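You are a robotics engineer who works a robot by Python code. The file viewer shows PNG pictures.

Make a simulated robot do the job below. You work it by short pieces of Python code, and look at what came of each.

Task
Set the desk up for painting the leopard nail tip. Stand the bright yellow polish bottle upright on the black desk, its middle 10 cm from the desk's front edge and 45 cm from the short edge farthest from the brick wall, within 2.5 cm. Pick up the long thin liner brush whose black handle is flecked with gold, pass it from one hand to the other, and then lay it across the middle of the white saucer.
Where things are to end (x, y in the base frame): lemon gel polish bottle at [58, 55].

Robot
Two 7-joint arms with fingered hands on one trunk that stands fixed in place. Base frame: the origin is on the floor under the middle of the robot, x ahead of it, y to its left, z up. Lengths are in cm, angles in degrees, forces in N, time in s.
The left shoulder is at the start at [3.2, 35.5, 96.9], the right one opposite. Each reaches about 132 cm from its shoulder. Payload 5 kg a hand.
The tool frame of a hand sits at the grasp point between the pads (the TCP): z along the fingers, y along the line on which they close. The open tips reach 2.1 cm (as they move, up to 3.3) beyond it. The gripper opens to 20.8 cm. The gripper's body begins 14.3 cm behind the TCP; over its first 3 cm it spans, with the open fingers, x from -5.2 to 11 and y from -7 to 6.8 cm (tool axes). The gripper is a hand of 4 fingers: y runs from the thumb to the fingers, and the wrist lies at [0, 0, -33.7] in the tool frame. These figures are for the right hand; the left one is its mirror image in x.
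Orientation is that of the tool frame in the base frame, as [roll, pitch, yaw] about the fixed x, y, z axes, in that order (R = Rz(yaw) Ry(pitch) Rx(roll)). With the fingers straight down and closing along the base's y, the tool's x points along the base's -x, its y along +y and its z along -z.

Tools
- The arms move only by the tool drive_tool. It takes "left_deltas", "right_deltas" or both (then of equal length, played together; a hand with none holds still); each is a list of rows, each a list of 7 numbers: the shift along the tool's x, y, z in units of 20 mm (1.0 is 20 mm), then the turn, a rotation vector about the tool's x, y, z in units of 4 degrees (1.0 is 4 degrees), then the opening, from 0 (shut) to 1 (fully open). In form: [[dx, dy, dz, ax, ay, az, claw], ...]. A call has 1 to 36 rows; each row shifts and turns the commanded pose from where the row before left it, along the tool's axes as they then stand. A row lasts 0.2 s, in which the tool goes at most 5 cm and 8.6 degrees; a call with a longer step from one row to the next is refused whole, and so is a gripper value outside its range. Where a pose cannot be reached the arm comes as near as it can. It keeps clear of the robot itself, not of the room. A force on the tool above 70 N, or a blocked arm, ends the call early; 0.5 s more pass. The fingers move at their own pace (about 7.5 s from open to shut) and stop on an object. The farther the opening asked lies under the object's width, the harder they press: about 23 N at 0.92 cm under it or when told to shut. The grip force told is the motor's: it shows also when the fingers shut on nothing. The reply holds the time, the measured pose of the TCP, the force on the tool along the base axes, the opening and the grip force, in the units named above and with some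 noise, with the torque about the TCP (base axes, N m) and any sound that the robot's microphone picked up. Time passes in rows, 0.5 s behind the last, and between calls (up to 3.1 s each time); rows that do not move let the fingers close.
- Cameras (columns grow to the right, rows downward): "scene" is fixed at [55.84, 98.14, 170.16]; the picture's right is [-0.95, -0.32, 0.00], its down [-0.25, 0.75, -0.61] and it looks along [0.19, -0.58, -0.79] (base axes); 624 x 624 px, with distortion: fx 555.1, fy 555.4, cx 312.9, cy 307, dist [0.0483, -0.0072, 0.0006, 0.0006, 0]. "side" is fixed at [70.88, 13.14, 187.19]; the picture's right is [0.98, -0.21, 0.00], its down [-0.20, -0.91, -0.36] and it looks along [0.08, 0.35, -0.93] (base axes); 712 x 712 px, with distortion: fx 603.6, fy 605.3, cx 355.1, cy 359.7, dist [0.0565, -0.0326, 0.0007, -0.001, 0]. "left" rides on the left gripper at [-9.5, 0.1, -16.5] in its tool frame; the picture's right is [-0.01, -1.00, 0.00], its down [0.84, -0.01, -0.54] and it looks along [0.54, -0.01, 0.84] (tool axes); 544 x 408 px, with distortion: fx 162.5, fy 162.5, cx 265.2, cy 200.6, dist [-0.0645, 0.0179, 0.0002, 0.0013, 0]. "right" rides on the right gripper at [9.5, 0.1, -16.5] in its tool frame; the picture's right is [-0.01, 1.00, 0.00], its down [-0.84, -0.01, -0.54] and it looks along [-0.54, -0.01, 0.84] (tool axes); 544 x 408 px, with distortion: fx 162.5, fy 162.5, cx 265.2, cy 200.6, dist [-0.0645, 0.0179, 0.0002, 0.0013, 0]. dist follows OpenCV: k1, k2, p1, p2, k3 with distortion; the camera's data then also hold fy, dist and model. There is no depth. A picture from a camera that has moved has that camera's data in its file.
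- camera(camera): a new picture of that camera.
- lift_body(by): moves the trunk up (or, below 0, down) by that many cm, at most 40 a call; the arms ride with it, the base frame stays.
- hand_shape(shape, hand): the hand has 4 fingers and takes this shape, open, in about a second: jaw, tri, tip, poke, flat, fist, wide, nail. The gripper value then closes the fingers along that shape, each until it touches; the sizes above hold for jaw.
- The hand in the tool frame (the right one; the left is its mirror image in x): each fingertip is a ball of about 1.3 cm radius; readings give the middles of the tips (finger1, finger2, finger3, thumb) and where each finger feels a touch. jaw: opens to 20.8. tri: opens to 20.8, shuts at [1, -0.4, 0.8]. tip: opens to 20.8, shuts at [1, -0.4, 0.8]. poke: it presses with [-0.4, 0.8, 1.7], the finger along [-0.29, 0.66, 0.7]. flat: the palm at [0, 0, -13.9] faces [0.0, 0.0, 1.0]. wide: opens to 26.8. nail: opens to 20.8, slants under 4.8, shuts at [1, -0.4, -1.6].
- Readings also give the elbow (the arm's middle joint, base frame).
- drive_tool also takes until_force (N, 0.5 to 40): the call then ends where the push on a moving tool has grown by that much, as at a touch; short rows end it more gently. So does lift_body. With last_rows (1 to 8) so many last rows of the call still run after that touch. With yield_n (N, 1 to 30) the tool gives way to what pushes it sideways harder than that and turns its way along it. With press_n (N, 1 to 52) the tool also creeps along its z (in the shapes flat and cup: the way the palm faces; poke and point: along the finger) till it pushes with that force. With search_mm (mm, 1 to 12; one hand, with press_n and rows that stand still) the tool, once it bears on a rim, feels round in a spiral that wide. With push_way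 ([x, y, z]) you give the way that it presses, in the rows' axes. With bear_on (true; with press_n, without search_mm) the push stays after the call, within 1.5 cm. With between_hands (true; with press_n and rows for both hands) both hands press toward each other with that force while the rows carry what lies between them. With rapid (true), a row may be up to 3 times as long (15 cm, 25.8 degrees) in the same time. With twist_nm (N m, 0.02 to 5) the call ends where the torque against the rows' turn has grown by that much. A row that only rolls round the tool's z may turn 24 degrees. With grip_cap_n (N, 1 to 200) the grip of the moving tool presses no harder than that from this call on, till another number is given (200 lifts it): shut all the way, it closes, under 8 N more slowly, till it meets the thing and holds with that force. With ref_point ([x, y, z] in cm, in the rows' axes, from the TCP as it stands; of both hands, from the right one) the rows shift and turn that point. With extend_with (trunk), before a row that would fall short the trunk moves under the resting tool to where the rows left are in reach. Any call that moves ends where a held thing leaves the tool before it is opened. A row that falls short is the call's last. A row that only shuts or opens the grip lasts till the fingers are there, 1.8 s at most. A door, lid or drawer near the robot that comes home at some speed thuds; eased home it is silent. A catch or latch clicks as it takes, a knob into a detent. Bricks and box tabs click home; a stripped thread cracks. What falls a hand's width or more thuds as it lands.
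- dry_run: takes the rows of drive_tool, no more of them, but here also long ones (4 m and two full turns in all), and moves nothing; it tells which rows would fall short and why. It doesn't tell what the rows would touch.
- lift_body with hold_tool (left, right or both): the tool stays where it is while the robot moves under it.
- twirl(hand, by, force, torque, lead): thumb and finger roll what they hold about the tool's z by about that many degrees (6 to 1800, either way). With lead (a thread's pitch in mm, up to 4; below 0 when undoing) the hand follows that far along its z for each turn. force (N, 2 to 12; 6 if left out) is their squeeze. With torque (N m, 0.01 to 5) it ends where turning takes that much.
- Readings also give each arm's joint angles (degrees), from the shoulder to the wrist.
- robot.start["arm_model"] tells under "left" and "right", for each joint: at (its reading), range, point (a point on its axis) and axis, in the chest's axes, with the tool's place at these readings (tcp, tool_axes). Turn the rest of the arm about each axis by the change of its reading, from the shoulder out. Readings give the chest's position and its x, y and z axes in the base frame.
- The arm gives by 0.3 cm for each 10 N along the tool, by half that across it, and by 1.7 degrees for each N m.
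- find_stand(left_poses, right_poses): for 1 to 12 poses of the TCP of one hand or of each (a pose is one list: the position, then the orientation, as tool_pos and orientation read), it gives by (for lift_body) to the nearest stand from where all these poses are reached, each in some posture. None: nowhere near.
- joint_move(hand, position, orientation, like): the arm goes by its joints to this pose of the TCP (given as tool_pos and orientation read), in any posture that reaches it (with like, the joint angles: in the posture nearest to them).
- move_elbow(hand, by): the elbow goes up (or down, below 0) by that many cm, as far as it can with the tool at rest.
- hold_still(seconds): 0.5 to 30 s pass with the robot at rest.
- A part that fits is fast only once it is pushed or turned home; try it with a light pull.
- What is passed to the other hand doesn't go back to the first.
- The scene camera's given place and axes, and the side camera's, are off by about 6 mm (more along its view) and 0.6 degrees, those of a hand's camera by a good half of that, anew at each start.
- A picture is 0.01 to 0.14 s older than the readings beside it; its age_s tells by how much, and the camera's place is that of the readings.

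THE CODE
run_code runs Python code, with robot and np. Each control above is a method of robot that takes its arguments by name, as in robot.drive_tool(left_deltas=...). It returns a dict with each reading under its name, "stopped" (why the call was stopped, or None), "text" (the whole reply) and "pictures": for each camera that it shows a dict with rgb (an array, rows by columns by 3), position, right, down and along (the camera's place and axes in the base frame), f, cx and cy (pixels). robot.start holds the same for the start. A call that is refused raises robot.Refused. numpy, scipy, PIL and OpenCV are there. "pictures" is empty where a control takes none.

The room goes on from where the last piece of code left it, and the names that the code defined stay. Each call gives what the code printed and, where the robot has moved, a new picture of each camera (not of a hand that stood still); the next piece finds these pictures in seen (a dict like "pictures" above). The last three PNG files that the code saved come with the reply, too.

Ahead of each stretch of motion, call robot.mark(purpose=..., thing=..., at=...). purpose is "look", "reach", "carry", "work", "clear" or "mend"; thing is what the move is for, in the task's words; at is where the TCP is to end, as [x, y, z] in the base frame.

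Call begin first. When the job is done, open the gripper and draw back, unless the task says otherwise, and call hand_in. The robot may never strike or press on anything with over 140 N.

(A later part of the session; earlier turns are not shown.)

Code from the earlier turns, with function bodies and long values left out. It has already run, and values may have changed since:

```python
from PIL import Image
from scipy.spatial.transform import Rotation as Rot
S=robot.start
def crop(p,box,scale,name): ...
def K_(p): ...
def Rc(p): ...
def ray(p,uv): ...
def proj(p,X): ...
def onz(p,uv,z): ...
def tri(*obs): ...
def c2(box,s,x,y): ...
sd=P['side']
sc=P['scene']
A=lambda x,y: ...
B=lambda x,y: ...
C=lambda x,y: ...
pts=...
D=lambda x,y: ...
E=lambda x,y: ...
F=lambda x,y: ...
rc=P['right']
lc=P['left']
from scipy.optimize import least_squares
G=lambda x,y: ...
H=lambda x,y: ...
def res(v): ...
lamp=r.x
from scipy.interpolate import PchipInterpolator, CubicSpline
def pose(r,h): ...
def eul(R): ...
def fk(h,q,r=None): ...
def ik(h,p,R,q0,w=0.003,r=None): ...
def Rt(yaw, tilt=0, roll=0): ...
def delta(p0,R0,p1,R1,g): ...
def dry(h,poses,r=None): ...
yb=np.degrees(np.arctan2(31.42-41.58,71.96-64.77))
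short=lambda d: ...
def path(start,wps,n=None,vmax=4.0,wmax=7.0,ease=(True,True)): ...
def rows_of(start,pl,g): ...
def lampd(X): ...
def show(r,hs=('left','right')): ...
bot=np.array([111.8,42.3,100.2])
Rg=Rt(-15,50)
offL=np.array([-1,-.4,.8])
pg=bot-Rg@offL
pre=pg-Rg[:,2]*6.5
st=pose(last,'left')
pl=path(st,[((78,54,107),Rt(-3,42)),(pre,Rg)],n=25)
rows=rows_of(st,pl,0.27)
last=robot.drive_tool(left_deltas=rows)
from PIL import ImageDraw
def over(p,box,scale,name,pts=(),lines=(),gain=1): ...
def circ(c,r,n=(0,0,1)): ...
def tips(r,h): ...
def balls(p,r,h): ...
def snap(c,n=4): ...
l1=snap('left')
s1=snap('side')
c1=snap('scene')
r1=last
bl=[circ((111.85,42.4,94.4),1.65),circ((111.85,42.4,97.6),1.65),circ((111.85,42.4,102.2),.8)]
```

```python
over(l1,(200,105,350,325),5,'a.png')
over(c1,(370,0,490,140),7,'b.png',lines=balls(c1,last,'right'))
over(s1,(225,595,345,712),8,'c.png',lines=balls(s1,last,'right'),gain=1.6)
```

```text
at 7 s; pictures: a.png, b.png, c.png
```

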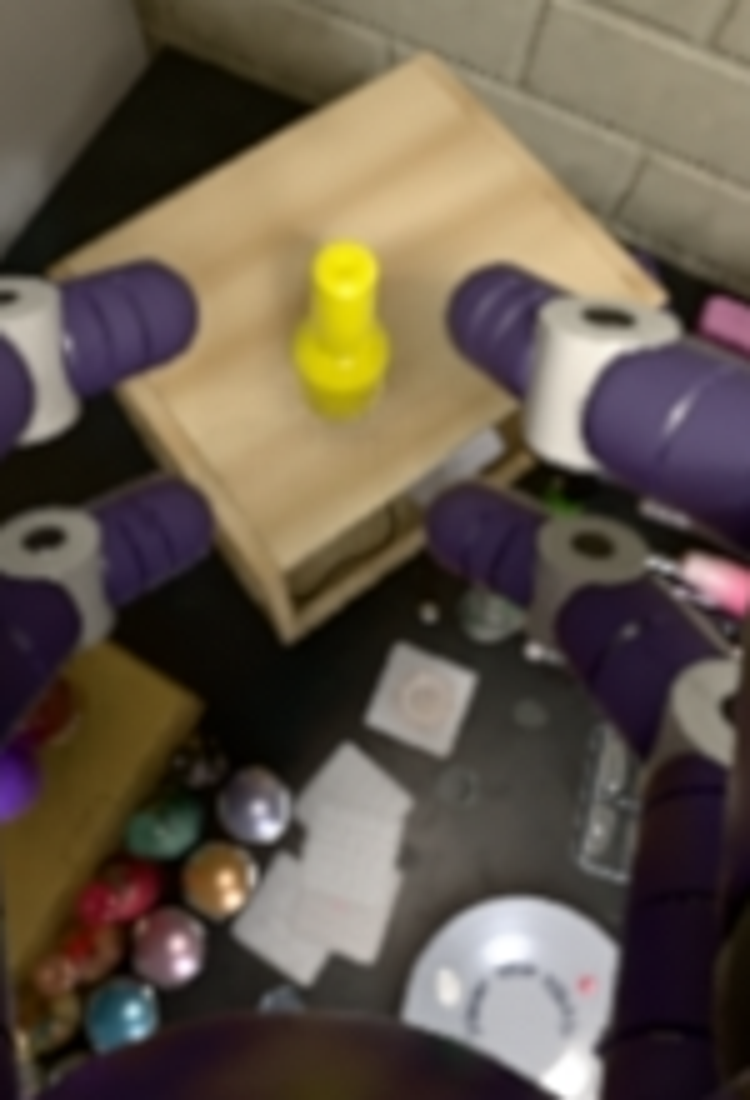

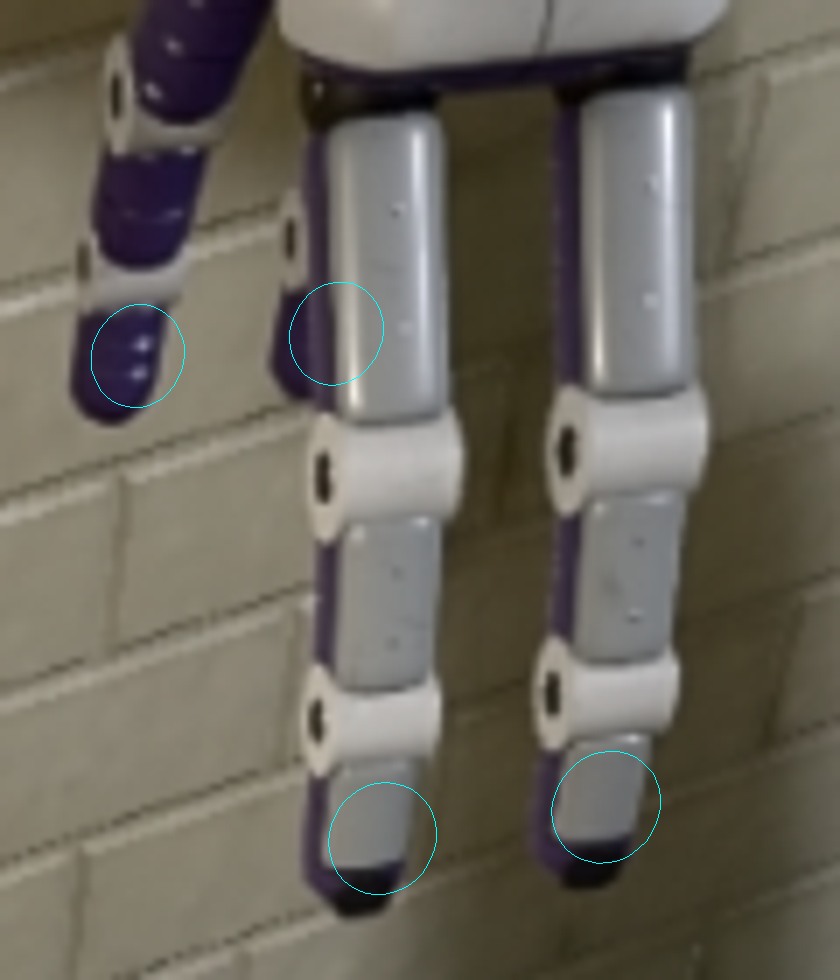

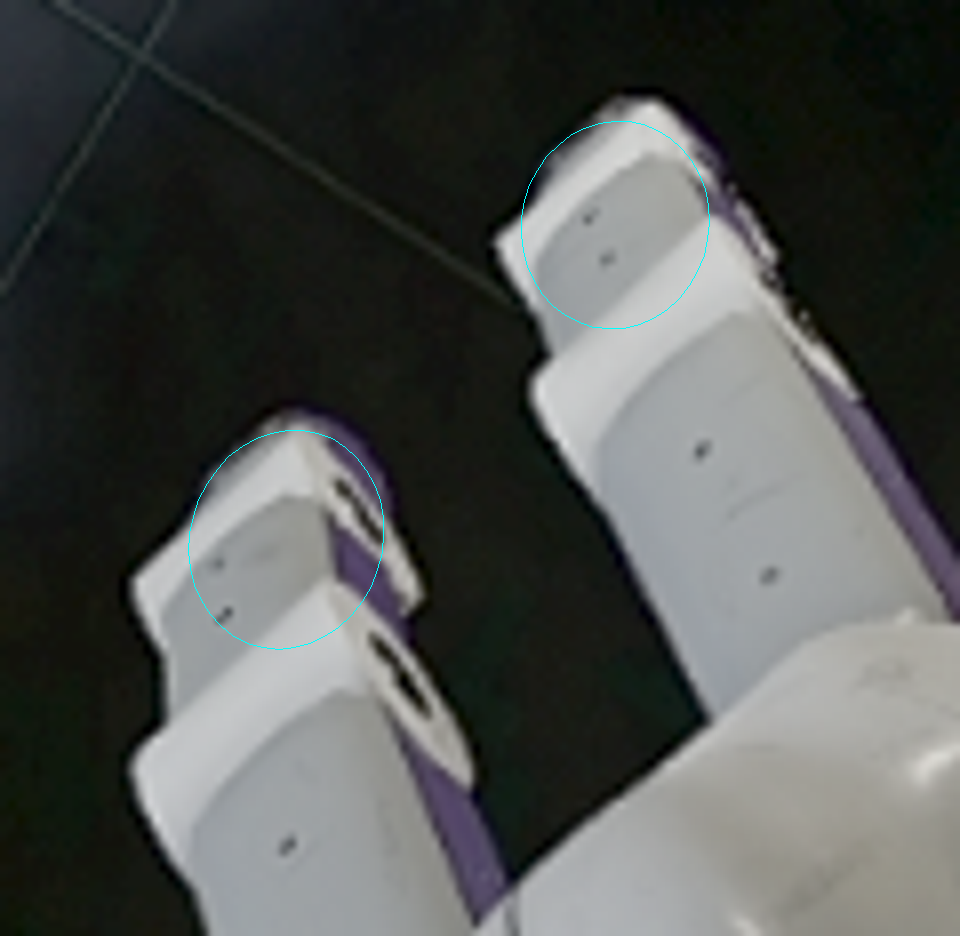

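```python
I=lambda x,y:c2((200,105),5,x,y);J=lambda x,y:c2((205,130),9,x,y);Kk=lambda x,y:c2((480,250),8,x,y);L_=lambda x,y:c2((370,0),7,x,y);M_=lambda x,y:c2((225,595),8,x,y);N_=lambda x,y:c2((300,0),2.4,x,y);O_=lambda x,y:c2((0,0),2,x,y)
OB={k:[('side',sd,a),('scene',sc,b)] for k,(a,b) in pts.items() if k not in('brush tip','saucer c')}
for n,a,b in [('cap',C(538,349),D(418,215)),('box fl',C(222,364),D(615,556)),('box bl',C(568,139),D(95,574)),('box br',C(967,577),D(224,134)),('box fr',C(605,830),D(689,120)),('box fl bot',C(97,567),D(750,930))]:
    OB[n]=[('side',sd,a),('scene',sc,b)]
for n,u in [('cap',I(345,270)),('box br',I(424,50)),('box fr',I(669,299)),('box bl',I(45,270)),('box fl bot',I(288,646)),('red dot',I(587,985)),('cream',I(447,986))]: OB[n].append(('left',l1,u))
for n,u in [('brush end',F(514,532)),('red dot',F(728,349)),('cream',F(685,263)),('purple',F(704,387)),('orange',F(748,418)),('gold',F(577,527)),('paper',F(567,390))]: OB[n].append(('left',lc,u))
for n,u in [('cap',E(541,801)),('box fl',E(612,674)),('box fr',E(382,659)),('box br',E(358,752)),('orange',E(577,257)),('gold',E(756,155)),('red dot',E(611,303))]: OB[n].append(('right',rc,u))
OB['pad1']=[('side',sd,A(1057,433)),('left',l1,I(477,673)),('scene',sc,D(1003,745))]
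OB['pad2']=[('side',sd,A(988,270)),('left',l1,I(363,719)),('scene',sc,D(940,898))]
def nomtips(r,h):
    t=np.array(r[h+'_fingertips']);m=np.abs(t).mean(0);t=np.c_[np.sign(t[:,0])*m[0],np.sign(t[:,1])*m[1],np.full(4,t[:,2].mean())]
    p,R=pose(r,h);return t@R.T+p
tl=nomtips(r1,'left');tr=nomtips(S,'right');tl0=nomtips(S,'left')
KN=[('left',l1,J(210,341),tl[0]),('left',l1,J(252,722),tl[1]),('left',l1,J(806,729),tl[2]),('left',l1,J(860,350),tl[3]),
('side',sd,Kk(635,338),tl[0]),('side',sd,Kk(366,433),tl[1]),('side',sd,Kk(680,742),tl[3]),
('scene',sc,L_(114,374),tr[2]),('scene',sc,L_(357,858),tr[1]),('scene',sc,L_(584,830),tr[0]),('side',sd,M_(630,200),tr[1]),('side',sd,M_(298,515),tr[0]),
('scene',sc,N_(333,1075),tl0[0]),('scene',sc,N_(469,1054),tl0[1]),('scene',sc,N_(191,658),tl0[3])]
for c,p,u,X in KN: print(c,np.array(u)-proj(p,X)[0])
cams=['side','scene','left','right']
def corr(p,v):
    q=dict(p);R=Rc(p);U,_,V=np.linalg.svd(R);R=U@V;R2=R@Rot.from_rotvec(np.radians(v[3:])).as_matrix()
    q['position']=p['position']+R@v[:3];q['right'],q['down'],q['along']=R2.T;return q
def BA():
    names=list(OB);X0=np.array([tri(*[(p,u) for c,p,u in OB[n]])[0] for n in names])
    def f(v):
        cv={c:v[6*i:6*i+6] for i,c in enumerate(cams)};X=v[24:].reshape(-1,3);r=[];cache={}
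        def cc(c,p):
            if id(p) not in cache: cache[id(p)]=corr(p,cv[c])
            return cache[id(p)]
        for n,x in zip(names,X):
            for c,p,u in OB[n]: r+=list((proj(cc(c,p),x)[0]-u)/.5)
        for c,p,u,x in KN: r+=list((proj(cc(c,p),x)[0]-u)/.9)
        for c in cams: r+=list(cv[c]/(np.array([.5,.5,.9,.5,.5,.5]) if c in('side','scene') else np.array([.3,.3,.45,.3,.3,.3])))
        return np.array(r)
    s=least_squares(f,np.r_[np.zeros(24),X0.ravel()],loss='soft_l1')
    print('rms',np.sqrt(np.mean(s.fun**2)))
    return {c:s.x[6*i:6*i+6] for i,c in enumerate(cams)},dict(zip(names,s.x[24:].reshape(-1,3)))
CV,XX=BA();print(CV)
for k,v in XX.items():print(k,v)
sdc=corr(sd,CV['side'])
for z in (74.5,75):
    a=onz(sdc,c2((0,80),3,95,700),z);b=onz(sdc,(444,559),z);t=(b-a)/np.linalg.norm(b-a);print(a,t,a+45*t+10*np.array([-t[1],t[0],0]))
```

```text
left [-2.26  0.99]
left [-1.9   1.29]
left [-2.04  1.18]
left [-2.04  0.87]
side [ 1.88 -0.5 ]
side [ 1.07 -0.7 ]
side [3.63 0.12]
scene [-3.34  2.34]
scene [-3.3   3.11]
scene [-2.94  2.82]
side [ 1.37 -2.63]
side [ 1.25 -2.22]
scene [-4.25 -0.64]
scene [-3.42 -0.04]
scene [-3.31  1.19]
rms 0.5577226320365051
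{'side': array([-0.32, -0.05,  0.12, -0.22,  0.05, -0.23]), 'scene': array([ 0.14, -0.03, -0.66,  0.11,  0.11,  0.07]), 'left': array([ 0.23, -0.14, -0.16, -0.05, -0.03,  0.03]), 'right': array([ 0.13,  0.18,  0.32, -0.28,  0.05, -0.77])}
brush end [64.53 41.19 75.19]
ferrule start [71.7  31.06 75.4 ]
gold [67.68 36.65 75.42]
red dot [83.82 35.7  75.46]
blk cap [77.27 52.32 81.71]
dot tip [78.5  25.27 75.21]
orange [81.52 30.24 75.3 ]
paper [75.5  44.44 74.7 ]
cream [85.73 42.72 75.54]
purple [80.95 35.44 75.87]
cap [111.49  42.23 102.57]
box fl [104.97  46.58  94.63]
box bl [118.92  52.07  94.75]
box br [125.92  34.48  94.73]
box fr [111.82  28.92  94.74]
box fl bot [105.02  46.55  74.66]
pad1 [100.42  36.49  74.61]
pad2 [99.66 43.34 74.59]
[17.98 78.49 74.5 ] [ 0.74 -0.68  0.  ] [57.9  55.45 74.5 ]
[18.21 78.2  75.  ] [ 0.74 -0.68  0.  ] [58.13 55.16 75.  ]
at 7 s; pictures: none, as the robot has not moved
```

```python
off=np.array([2.9,0,.85]);bot=np.array([111.5,42.17,100.2]);pg=bot-Rg@off
robot.mark(purpose='reach',thing='bright yellow polish bottle',at=[float(x) for x in pg])
st=pose(last,'left');pl=path(st,[(pg,Rg)],n=7)
rows=rows_of(st,pl,[.27,.27,.27,.25,.23,.2,.18])+[[0,0,0,0,0,0,0]]*2
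last=robot.drive_tool(left_deltas=rows,grip_cap_n=12);show(last,['left']);print(pg)
l2=snap('left');s2=snap('side')
over(l2,(185,130,345,270),7,'a.png');over(s2,(500,270,630,400),8,'b.png')
```

```text
stopped: None
time_s: 11.3
left_tool_pos: [112.6, 41.9, 102.69]
left_orientation: [179.9, 50.0, 165.0]
left_wrist_force: [-0.3, 0.1, -1.0]
left_mean force: [0.34, 0.22, -0.15]
left_moment: [-0.02, -0.01, -0.03]
left_opening: 0.22
left_grasp_force: 2.7
left_shape: tip
left_fingertips: [[-2.95, 1.3, 0.86], [2.96, 2.14, 0.83], [3.02, -2.05, 0.86], [-2.89, -0.95, 0.76]]
left_touch: [-, [3.0, 0.98, 0.47], [3.11, -0.9, 0.67], -]
left_joint angles: [-57.6, 146.7, 64.2, 56.8, -69.6, 46.7, -84.1]
left_elbow: [42.76, 60.78, 117.33]
left joints allow a turn about the tool's z of: [90.0, -250.0]
chest position: [1.18, -0.02, 96.86]
[112.67  41.86 102.97]
at 11 s; pictures: scene, left, side, a.png, b.png
```

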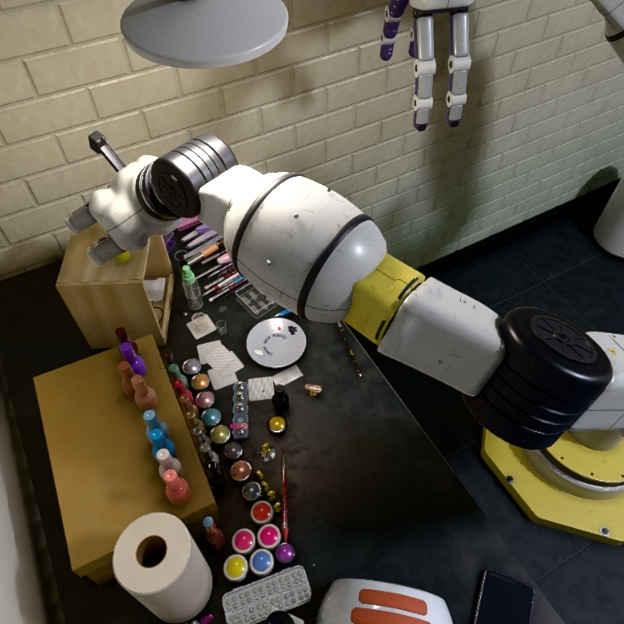

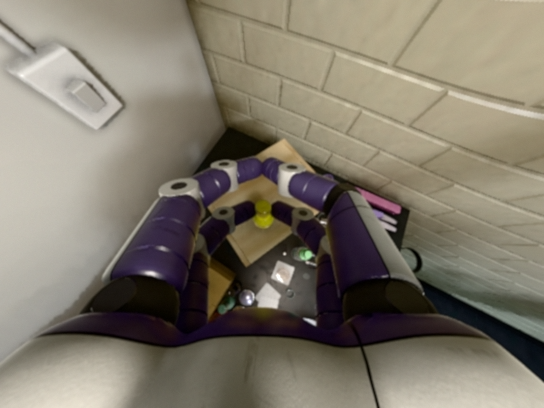

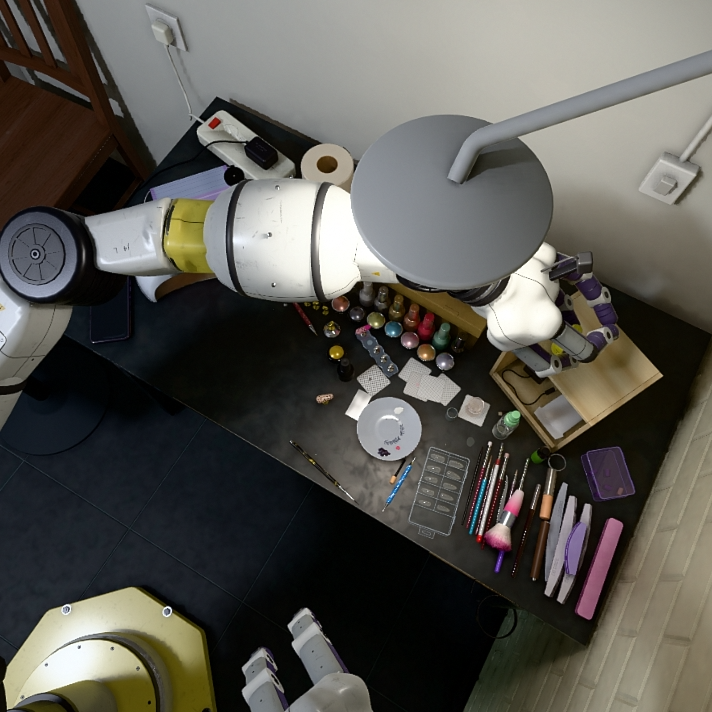

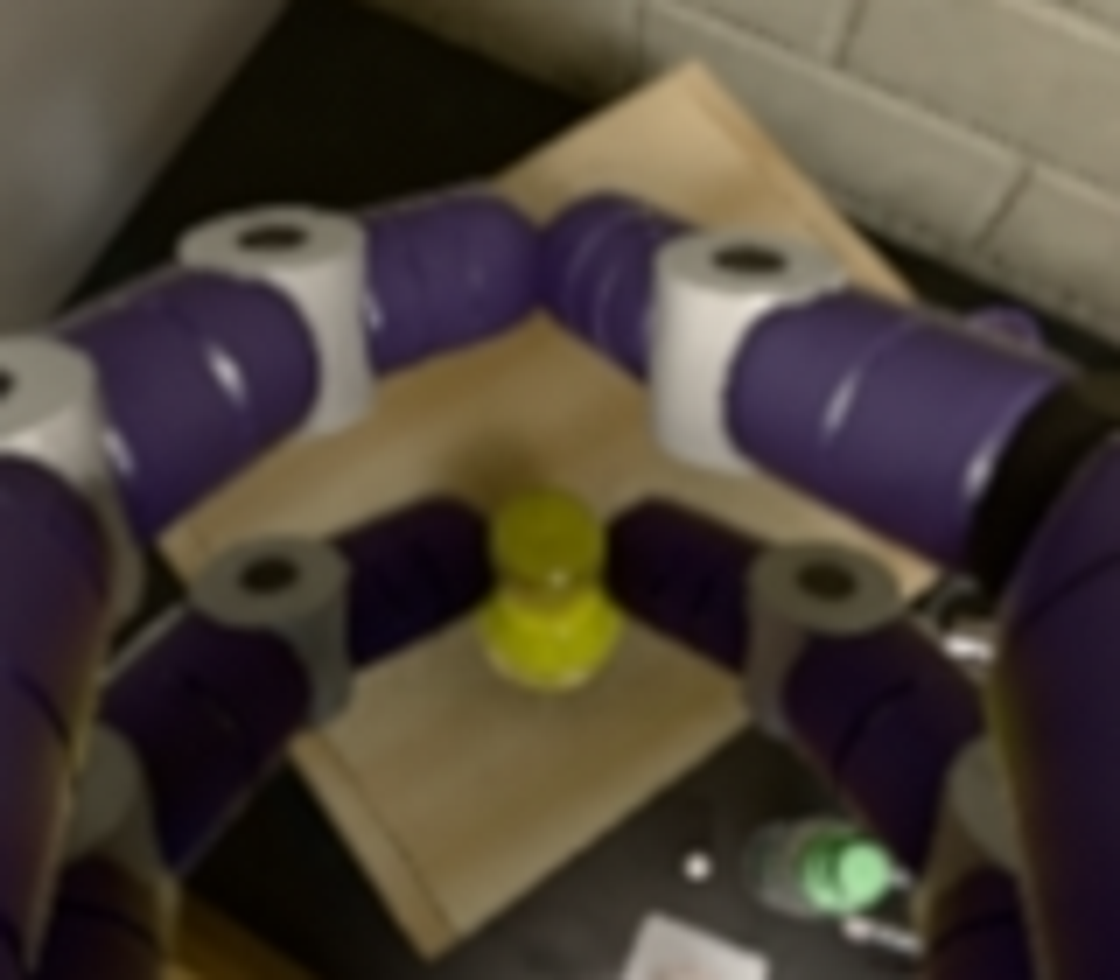

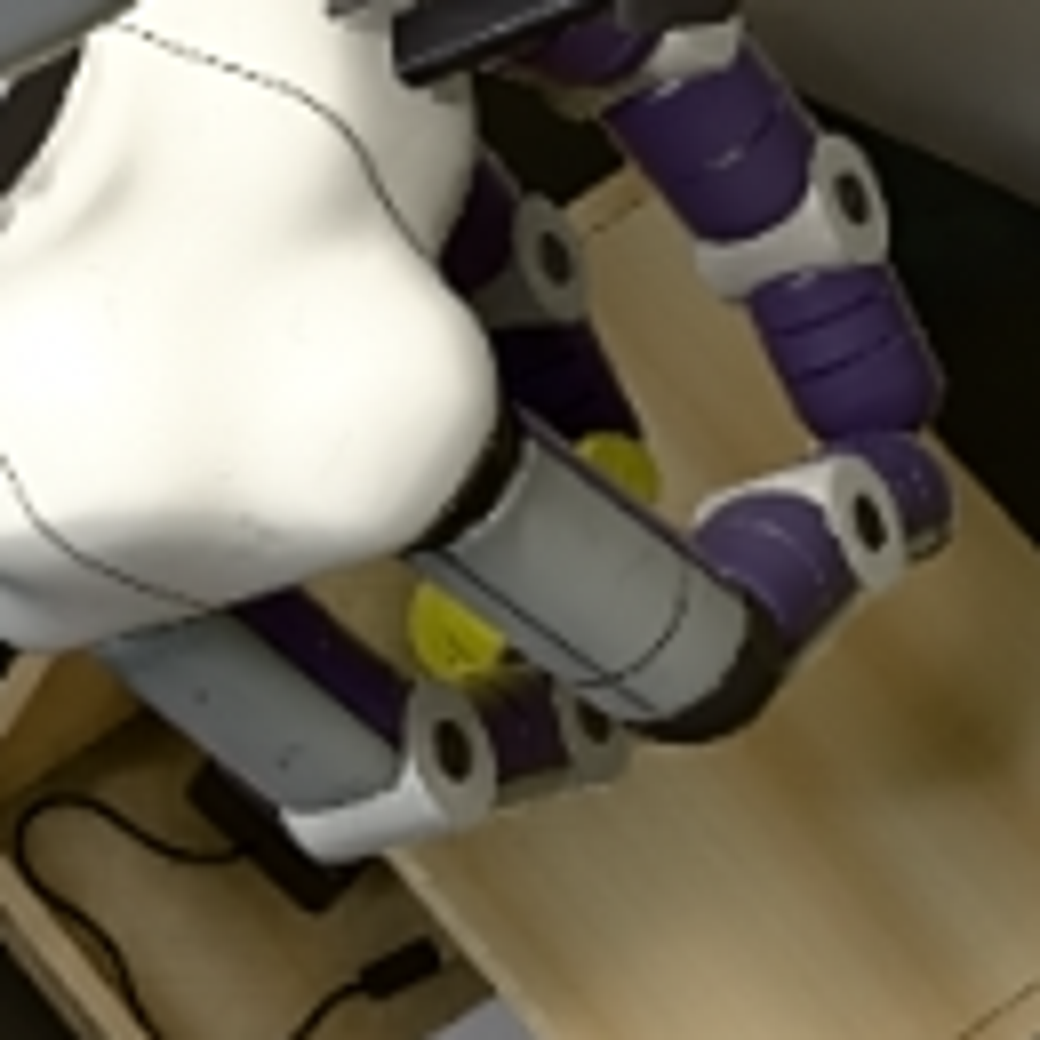

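```python
rg=last
Rp=Rt(-50,50);pgm,Rgm=pose(last,'left')
hb=(pgm+Rgm@off)[2]-94.72   # pinch height over the bottle's base
pp=np.array([58.0,55.15,74.75+hb])-Rp@off;print(hb,pp)
robot.mark(purpose='carry',thing='bright yellow polish bottle',at=[float(x) for x in pp])
st=pose(last,'left');pl=path(st,[(st[0]+[-.2,0,1.2],Rg),(st[0]+[-1.5,.3,3],Rg)],n=5)
last=robot.drive_tool(left_deltas=rows_of(st,pl,0));show(last,['left'])
l3=snap('left');over(l3,(185,130,345,270),7,'a.png')
```

```text
5.202102478889486 [58.78 54.22 82.72]
stopped: None
time_s: 12.6
left_tool_pos: [111.13, 42.24, 105.73]
left_orientation: [179.9, 50.1, 164.9]
left_wrist_force: [-0.4, 0.7, 0.0]
left_moment: [0.0, 0.01, 0.01]
left_opening: 0.23
left_grasp_force: 3.1
left_shape: tip
left_fingertips: [[-2.95, 1.3, 0.86], [2.96, 2.14, 0.83], [3.02, -2.05, 0.86], [-2.89, -0.95, 0.76]]
left_touch: [-, [2.94, 1.07, 0.71], [3.11, -0.89, 0.59], -]
left_joint angles: [-55.6, 145.7, 65.1, 58.1, -70.3, 48.9, -83.4]
left_elbow: [41.67, 61.4, 118.74]
left joints allow a turn about the tool's z of: [90.0, -250.0]
chest position: [1.18, -0.02, 96.85]
at 13 s; pictures: scene, left, side, a.png
```

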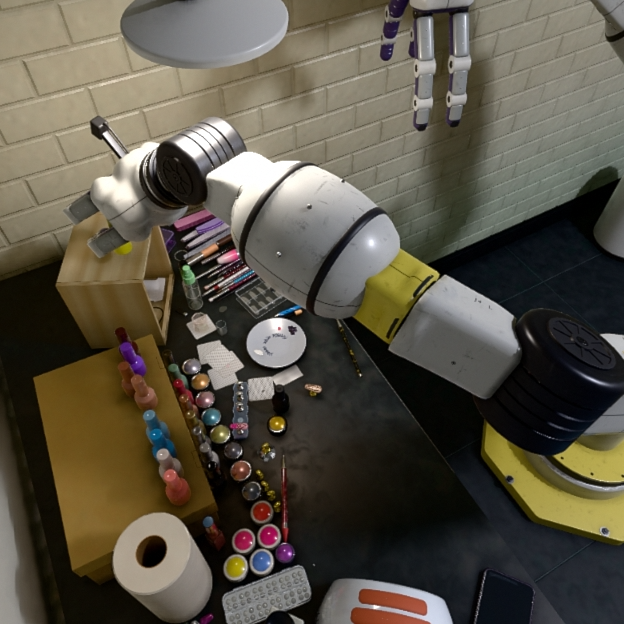

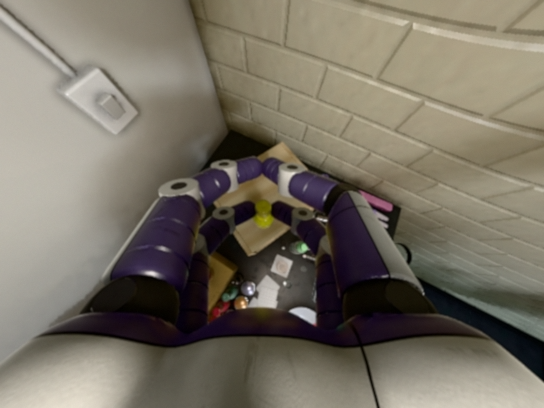

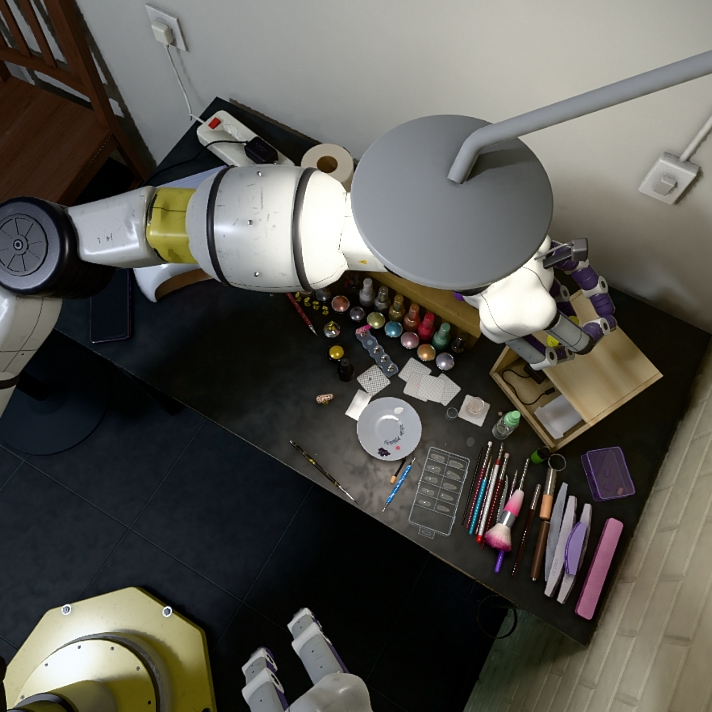

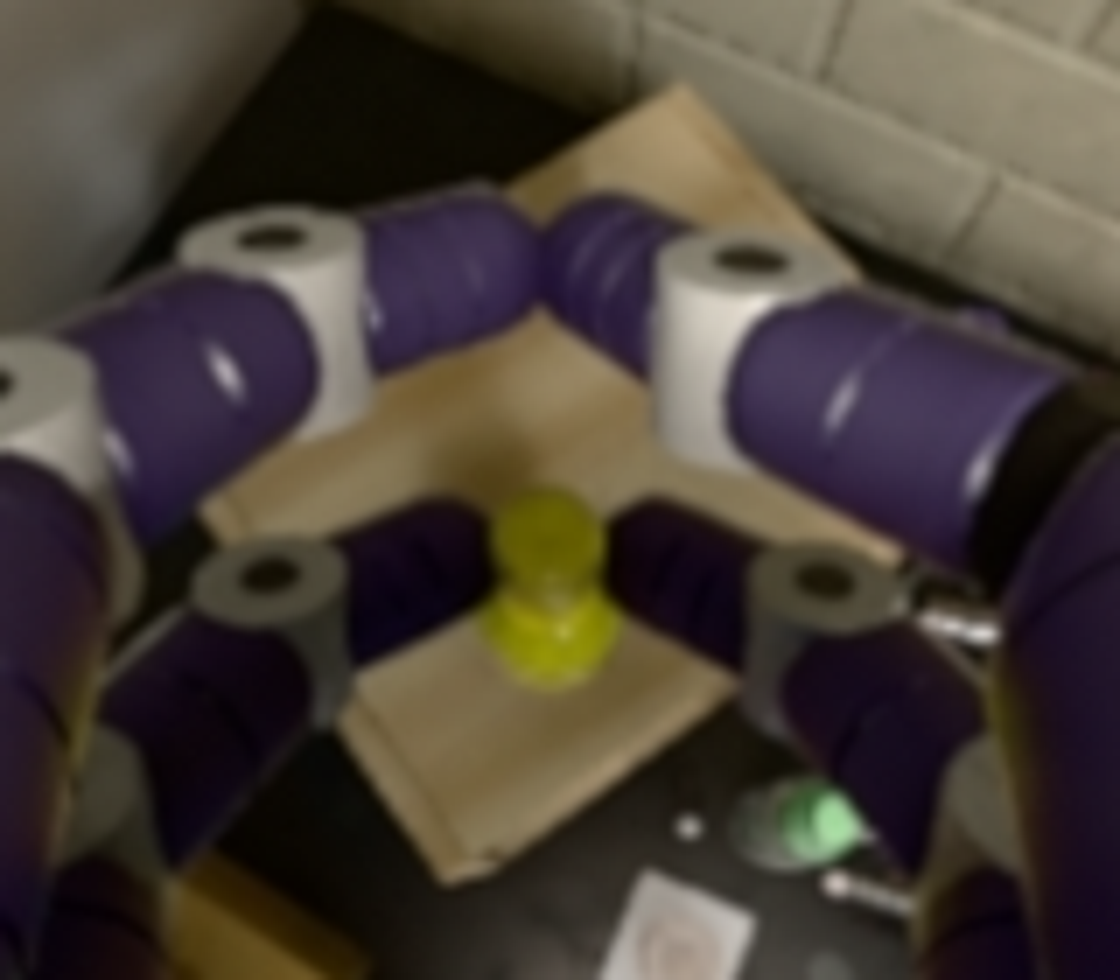

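```python
st=pose(last,'left')
pl=path(st,[((99,44.3,106),Rt(-20,50)),((72,51,98),Rt(-42,50)),(pp+[1,-.2,7],Rp),(pp+[0,0,1.5],Rp)],n=27)
rows=rows_of(st,pl,0);print(np.linalg.norm(np.array(rows)[:,:3],axis=1).max()*2,min(lampd(p-33.7*R[:,2]) for p,R in pl))
d=robot.dry_run(left_deltas=rows);print(short(d))
if 'every row' in d['text']:
    last=robot.drive_tool(left_deltas=rows);show(last,['left'])
    l4=snap('left');s4=snap('side');c4=snap('scene');r4=last
    p,R=pose(last,'left');b=p+R@off;print(b)
    bl=[circ(b+[0,0,-hb],1.55),circ(b+[0,0,7.8-hb],.85)]
    over(corr(l4,CV['left']),(165,60,365,270),5,'a.png',lines=bl)
    over(corr(s4,CV['side']),(180,300,330,450),7,'b.png',lines=bl)
    over(corr(c4,CV['scene']),(290,350,450,510),6,'c.png',lines=bl)
```

```text
2.603478729054998 11.895860802711502
every row is in reach
stopped: None
time_s: 18.4
left_tool_pos: [58.86, 54.11, 84.22]
left_orientation: [-179.9, 50.3, 130.1]
left_wrist_force: [0.1, -0.1, -0.7]
left_moment: [-0.03, -0.02, 0.03]
left_opening: 0.28
left_grasp_force: 2.7
left_shape: tip
left_fingertips: [[-2.91, 1.41, 0.81], [2.96, 2.14, 0.83], [3.02, -2.05, 0.86], [-2.89, -0.95, 0.76]]
left_touch: [-, [2.97, 1.0, 0.71], [3.06, -0.85, 0.71], -]
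left_joint angles: [-42.9, 77.9, 63.3, 120.3, -64.1, 64.6, -120.9]
left_elbow: [-1.08, 86.04, 90.66]
left joints allow a turn about the tool's z of: [50.0, -290.0]
chest position: [1.19, -0.02, 96.81]
[58.09 55.03 81.45]
at 18 s; pictures: scene, left, side, a.png, b.png, c.png
```

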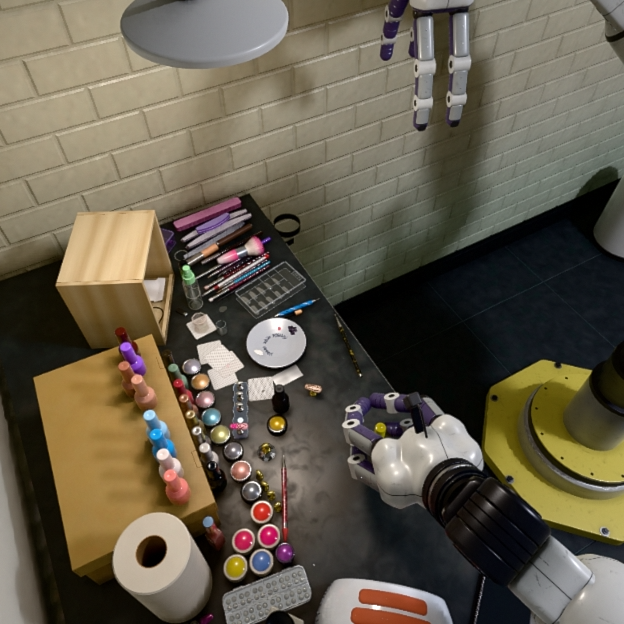

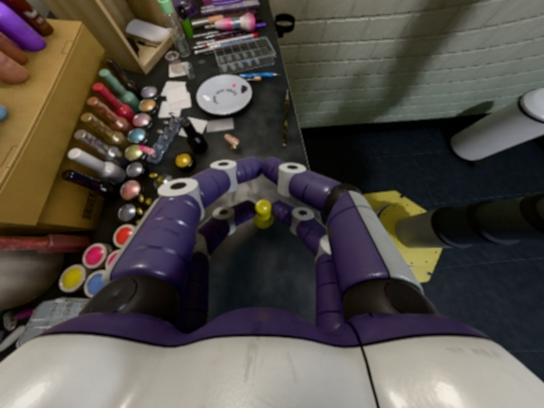

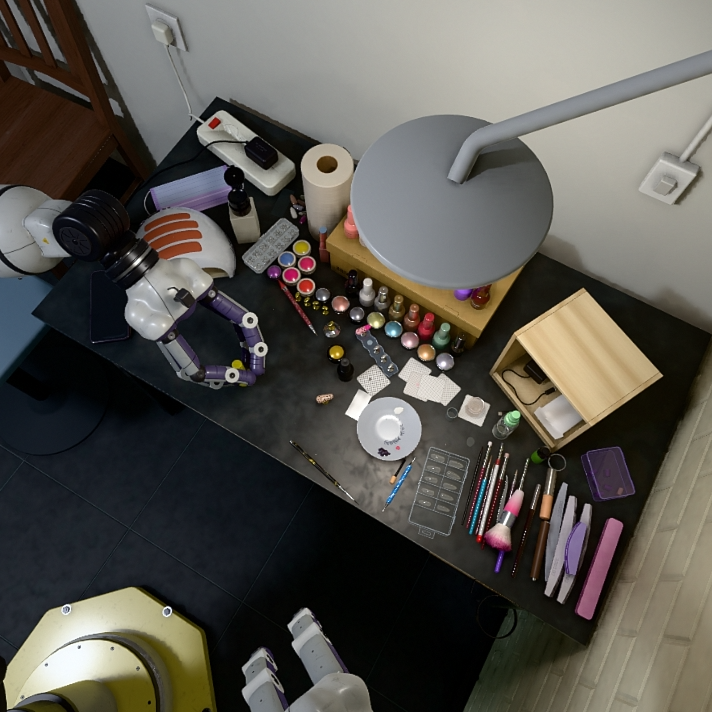

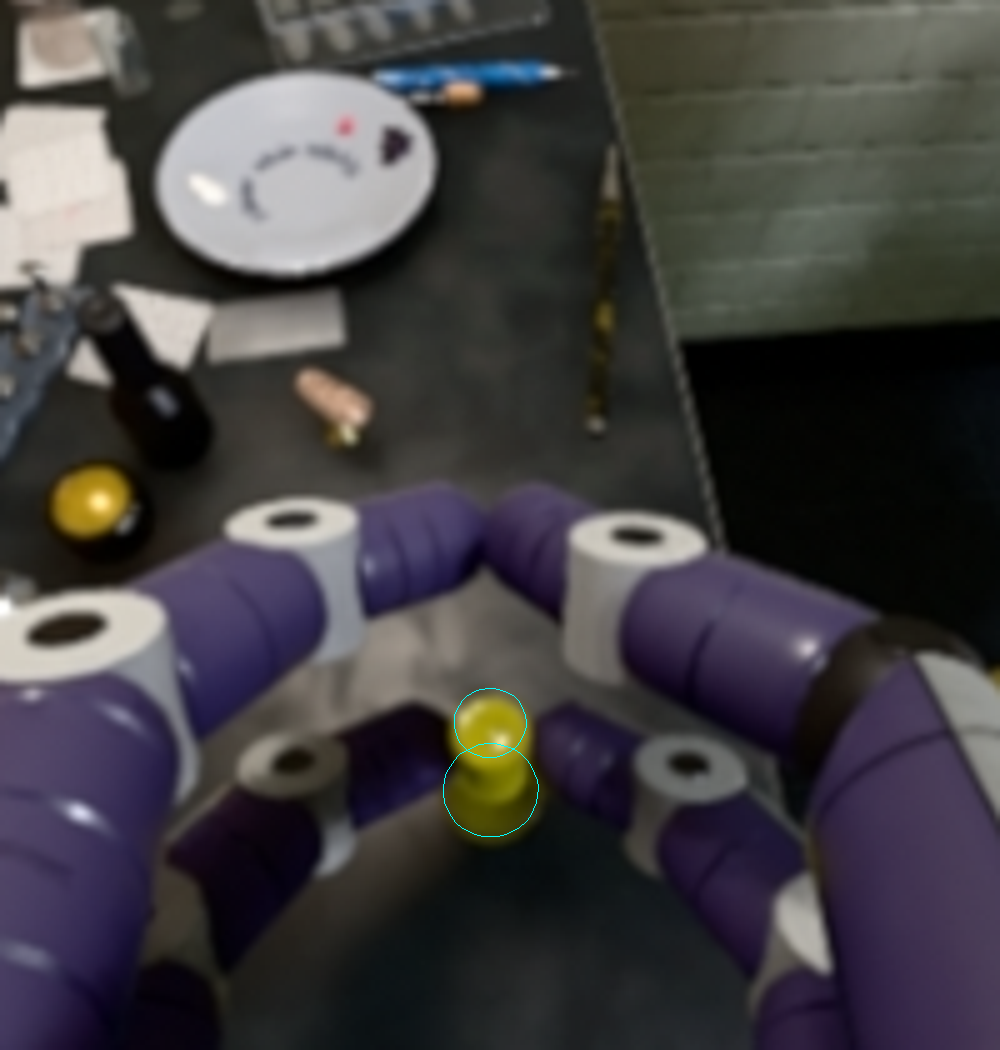

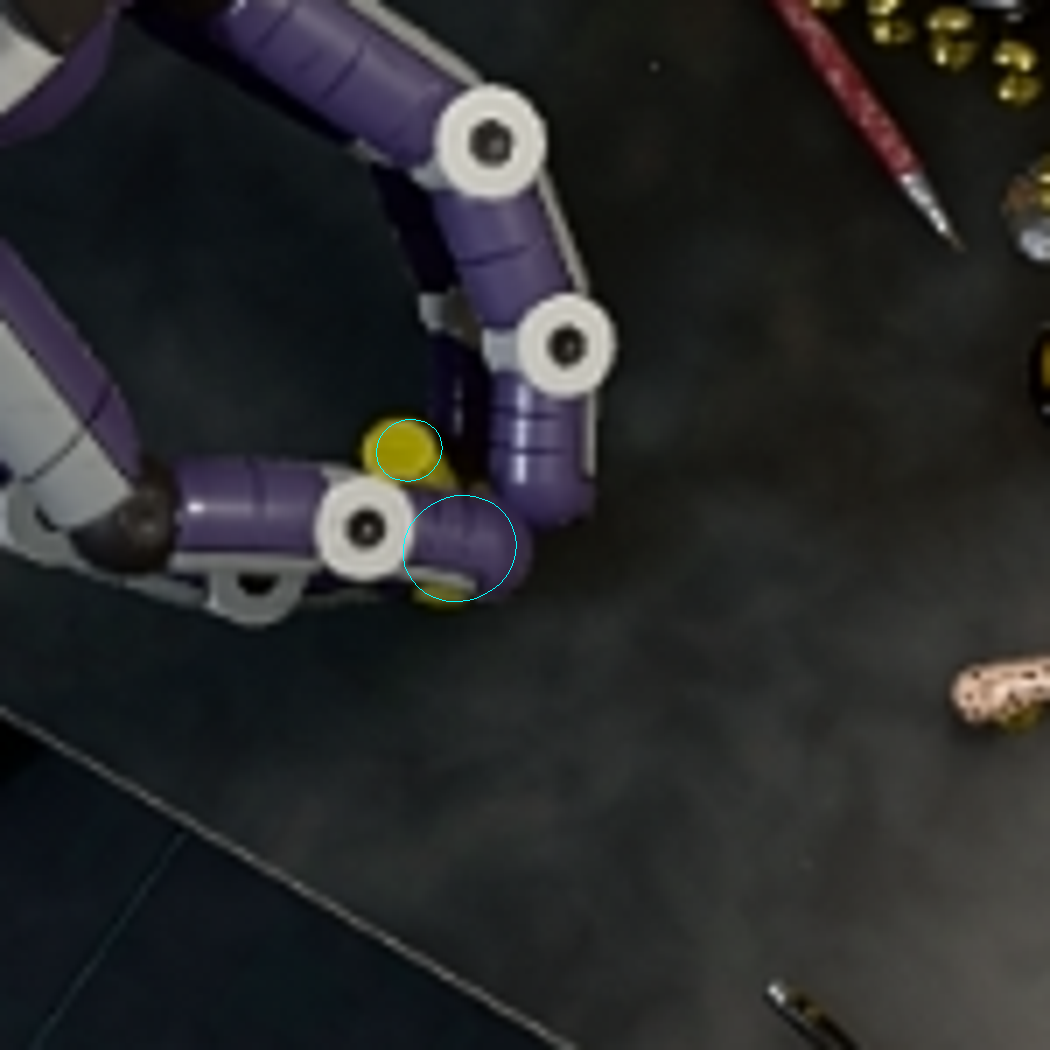

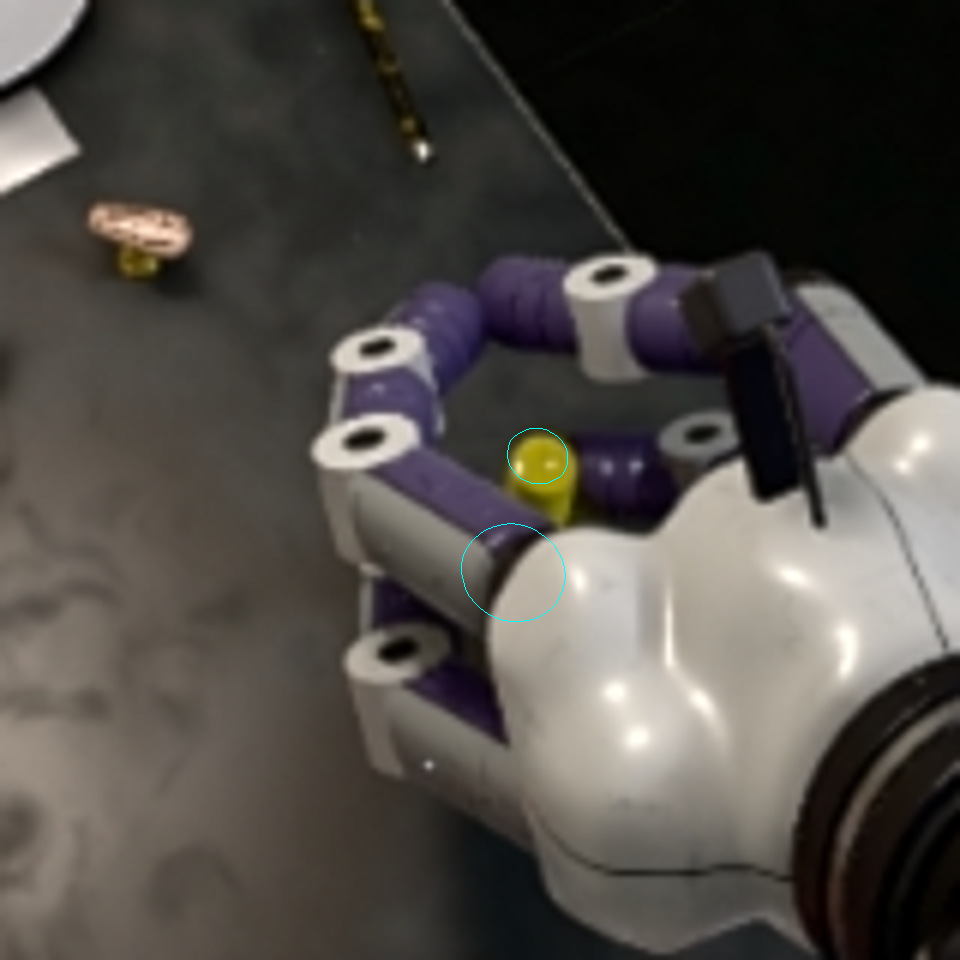

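```python
st=pose(last,'left');dz=np.cumsum([.3,.3,.2,.2,.15,.15,.15,.15,.15,.15,.15])
pl=[(st[0]-[0,0,z],st[1]) for z in dz]
last=robot.drive_tool(left_deltas=rows_of(st,pl,0),until_force=1.8);show(last,['left'])
p,R=pose(last,'left');print((p+R@off)[2]-hb)
l5=snap('left');over(l5,(185,130,345,270),7,'a.png')
```

```text
stopped: stopped in row 10 (left hand): the force on the tool changed by as much as was asked; the commanded pose now lies on the row's line, as far along as the tool got
time_s: 20.9
left_tool_pos: [58.79, 53.86, 82.75]
left_orientation: [-179.9, 50.1, 130.3]
left_wrist_force: [0.1, 0.9, 0.8]
left_moment: [-0.01, 0.01, 0.01]
left_opening: 0.28
left_grasp_force: 3.3
left_shape: tip
left_fingertips: [[-2.91, 1.41, 0.81], [2.96, 2.14, 0.83], [3.02, -2.05, 0.86], [-2.89, -0.95, 0.76]]
left_touch: [-, [2.99, 1.09, 0.58], [3.05, -0.94, 0.67], -]
left_joint angles: [-43.1, 77.5, 61.9, 120.6, -64.9, 63.6, -121.4]
left_elbow: [-1.03, 85.93, 90.18]
left joints allow a turn about the tool's z of: [50.0, -290.0]
chest position: [1.18, -0.02, 96.81]
stopped in row 10 (left hand): the force on the tool changed by as much as was asked; the commanded pose now lies on the row's line, as far along as the tool got
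74.77788722444826
at 21 s; pictures: scene, left, side, a.png
```

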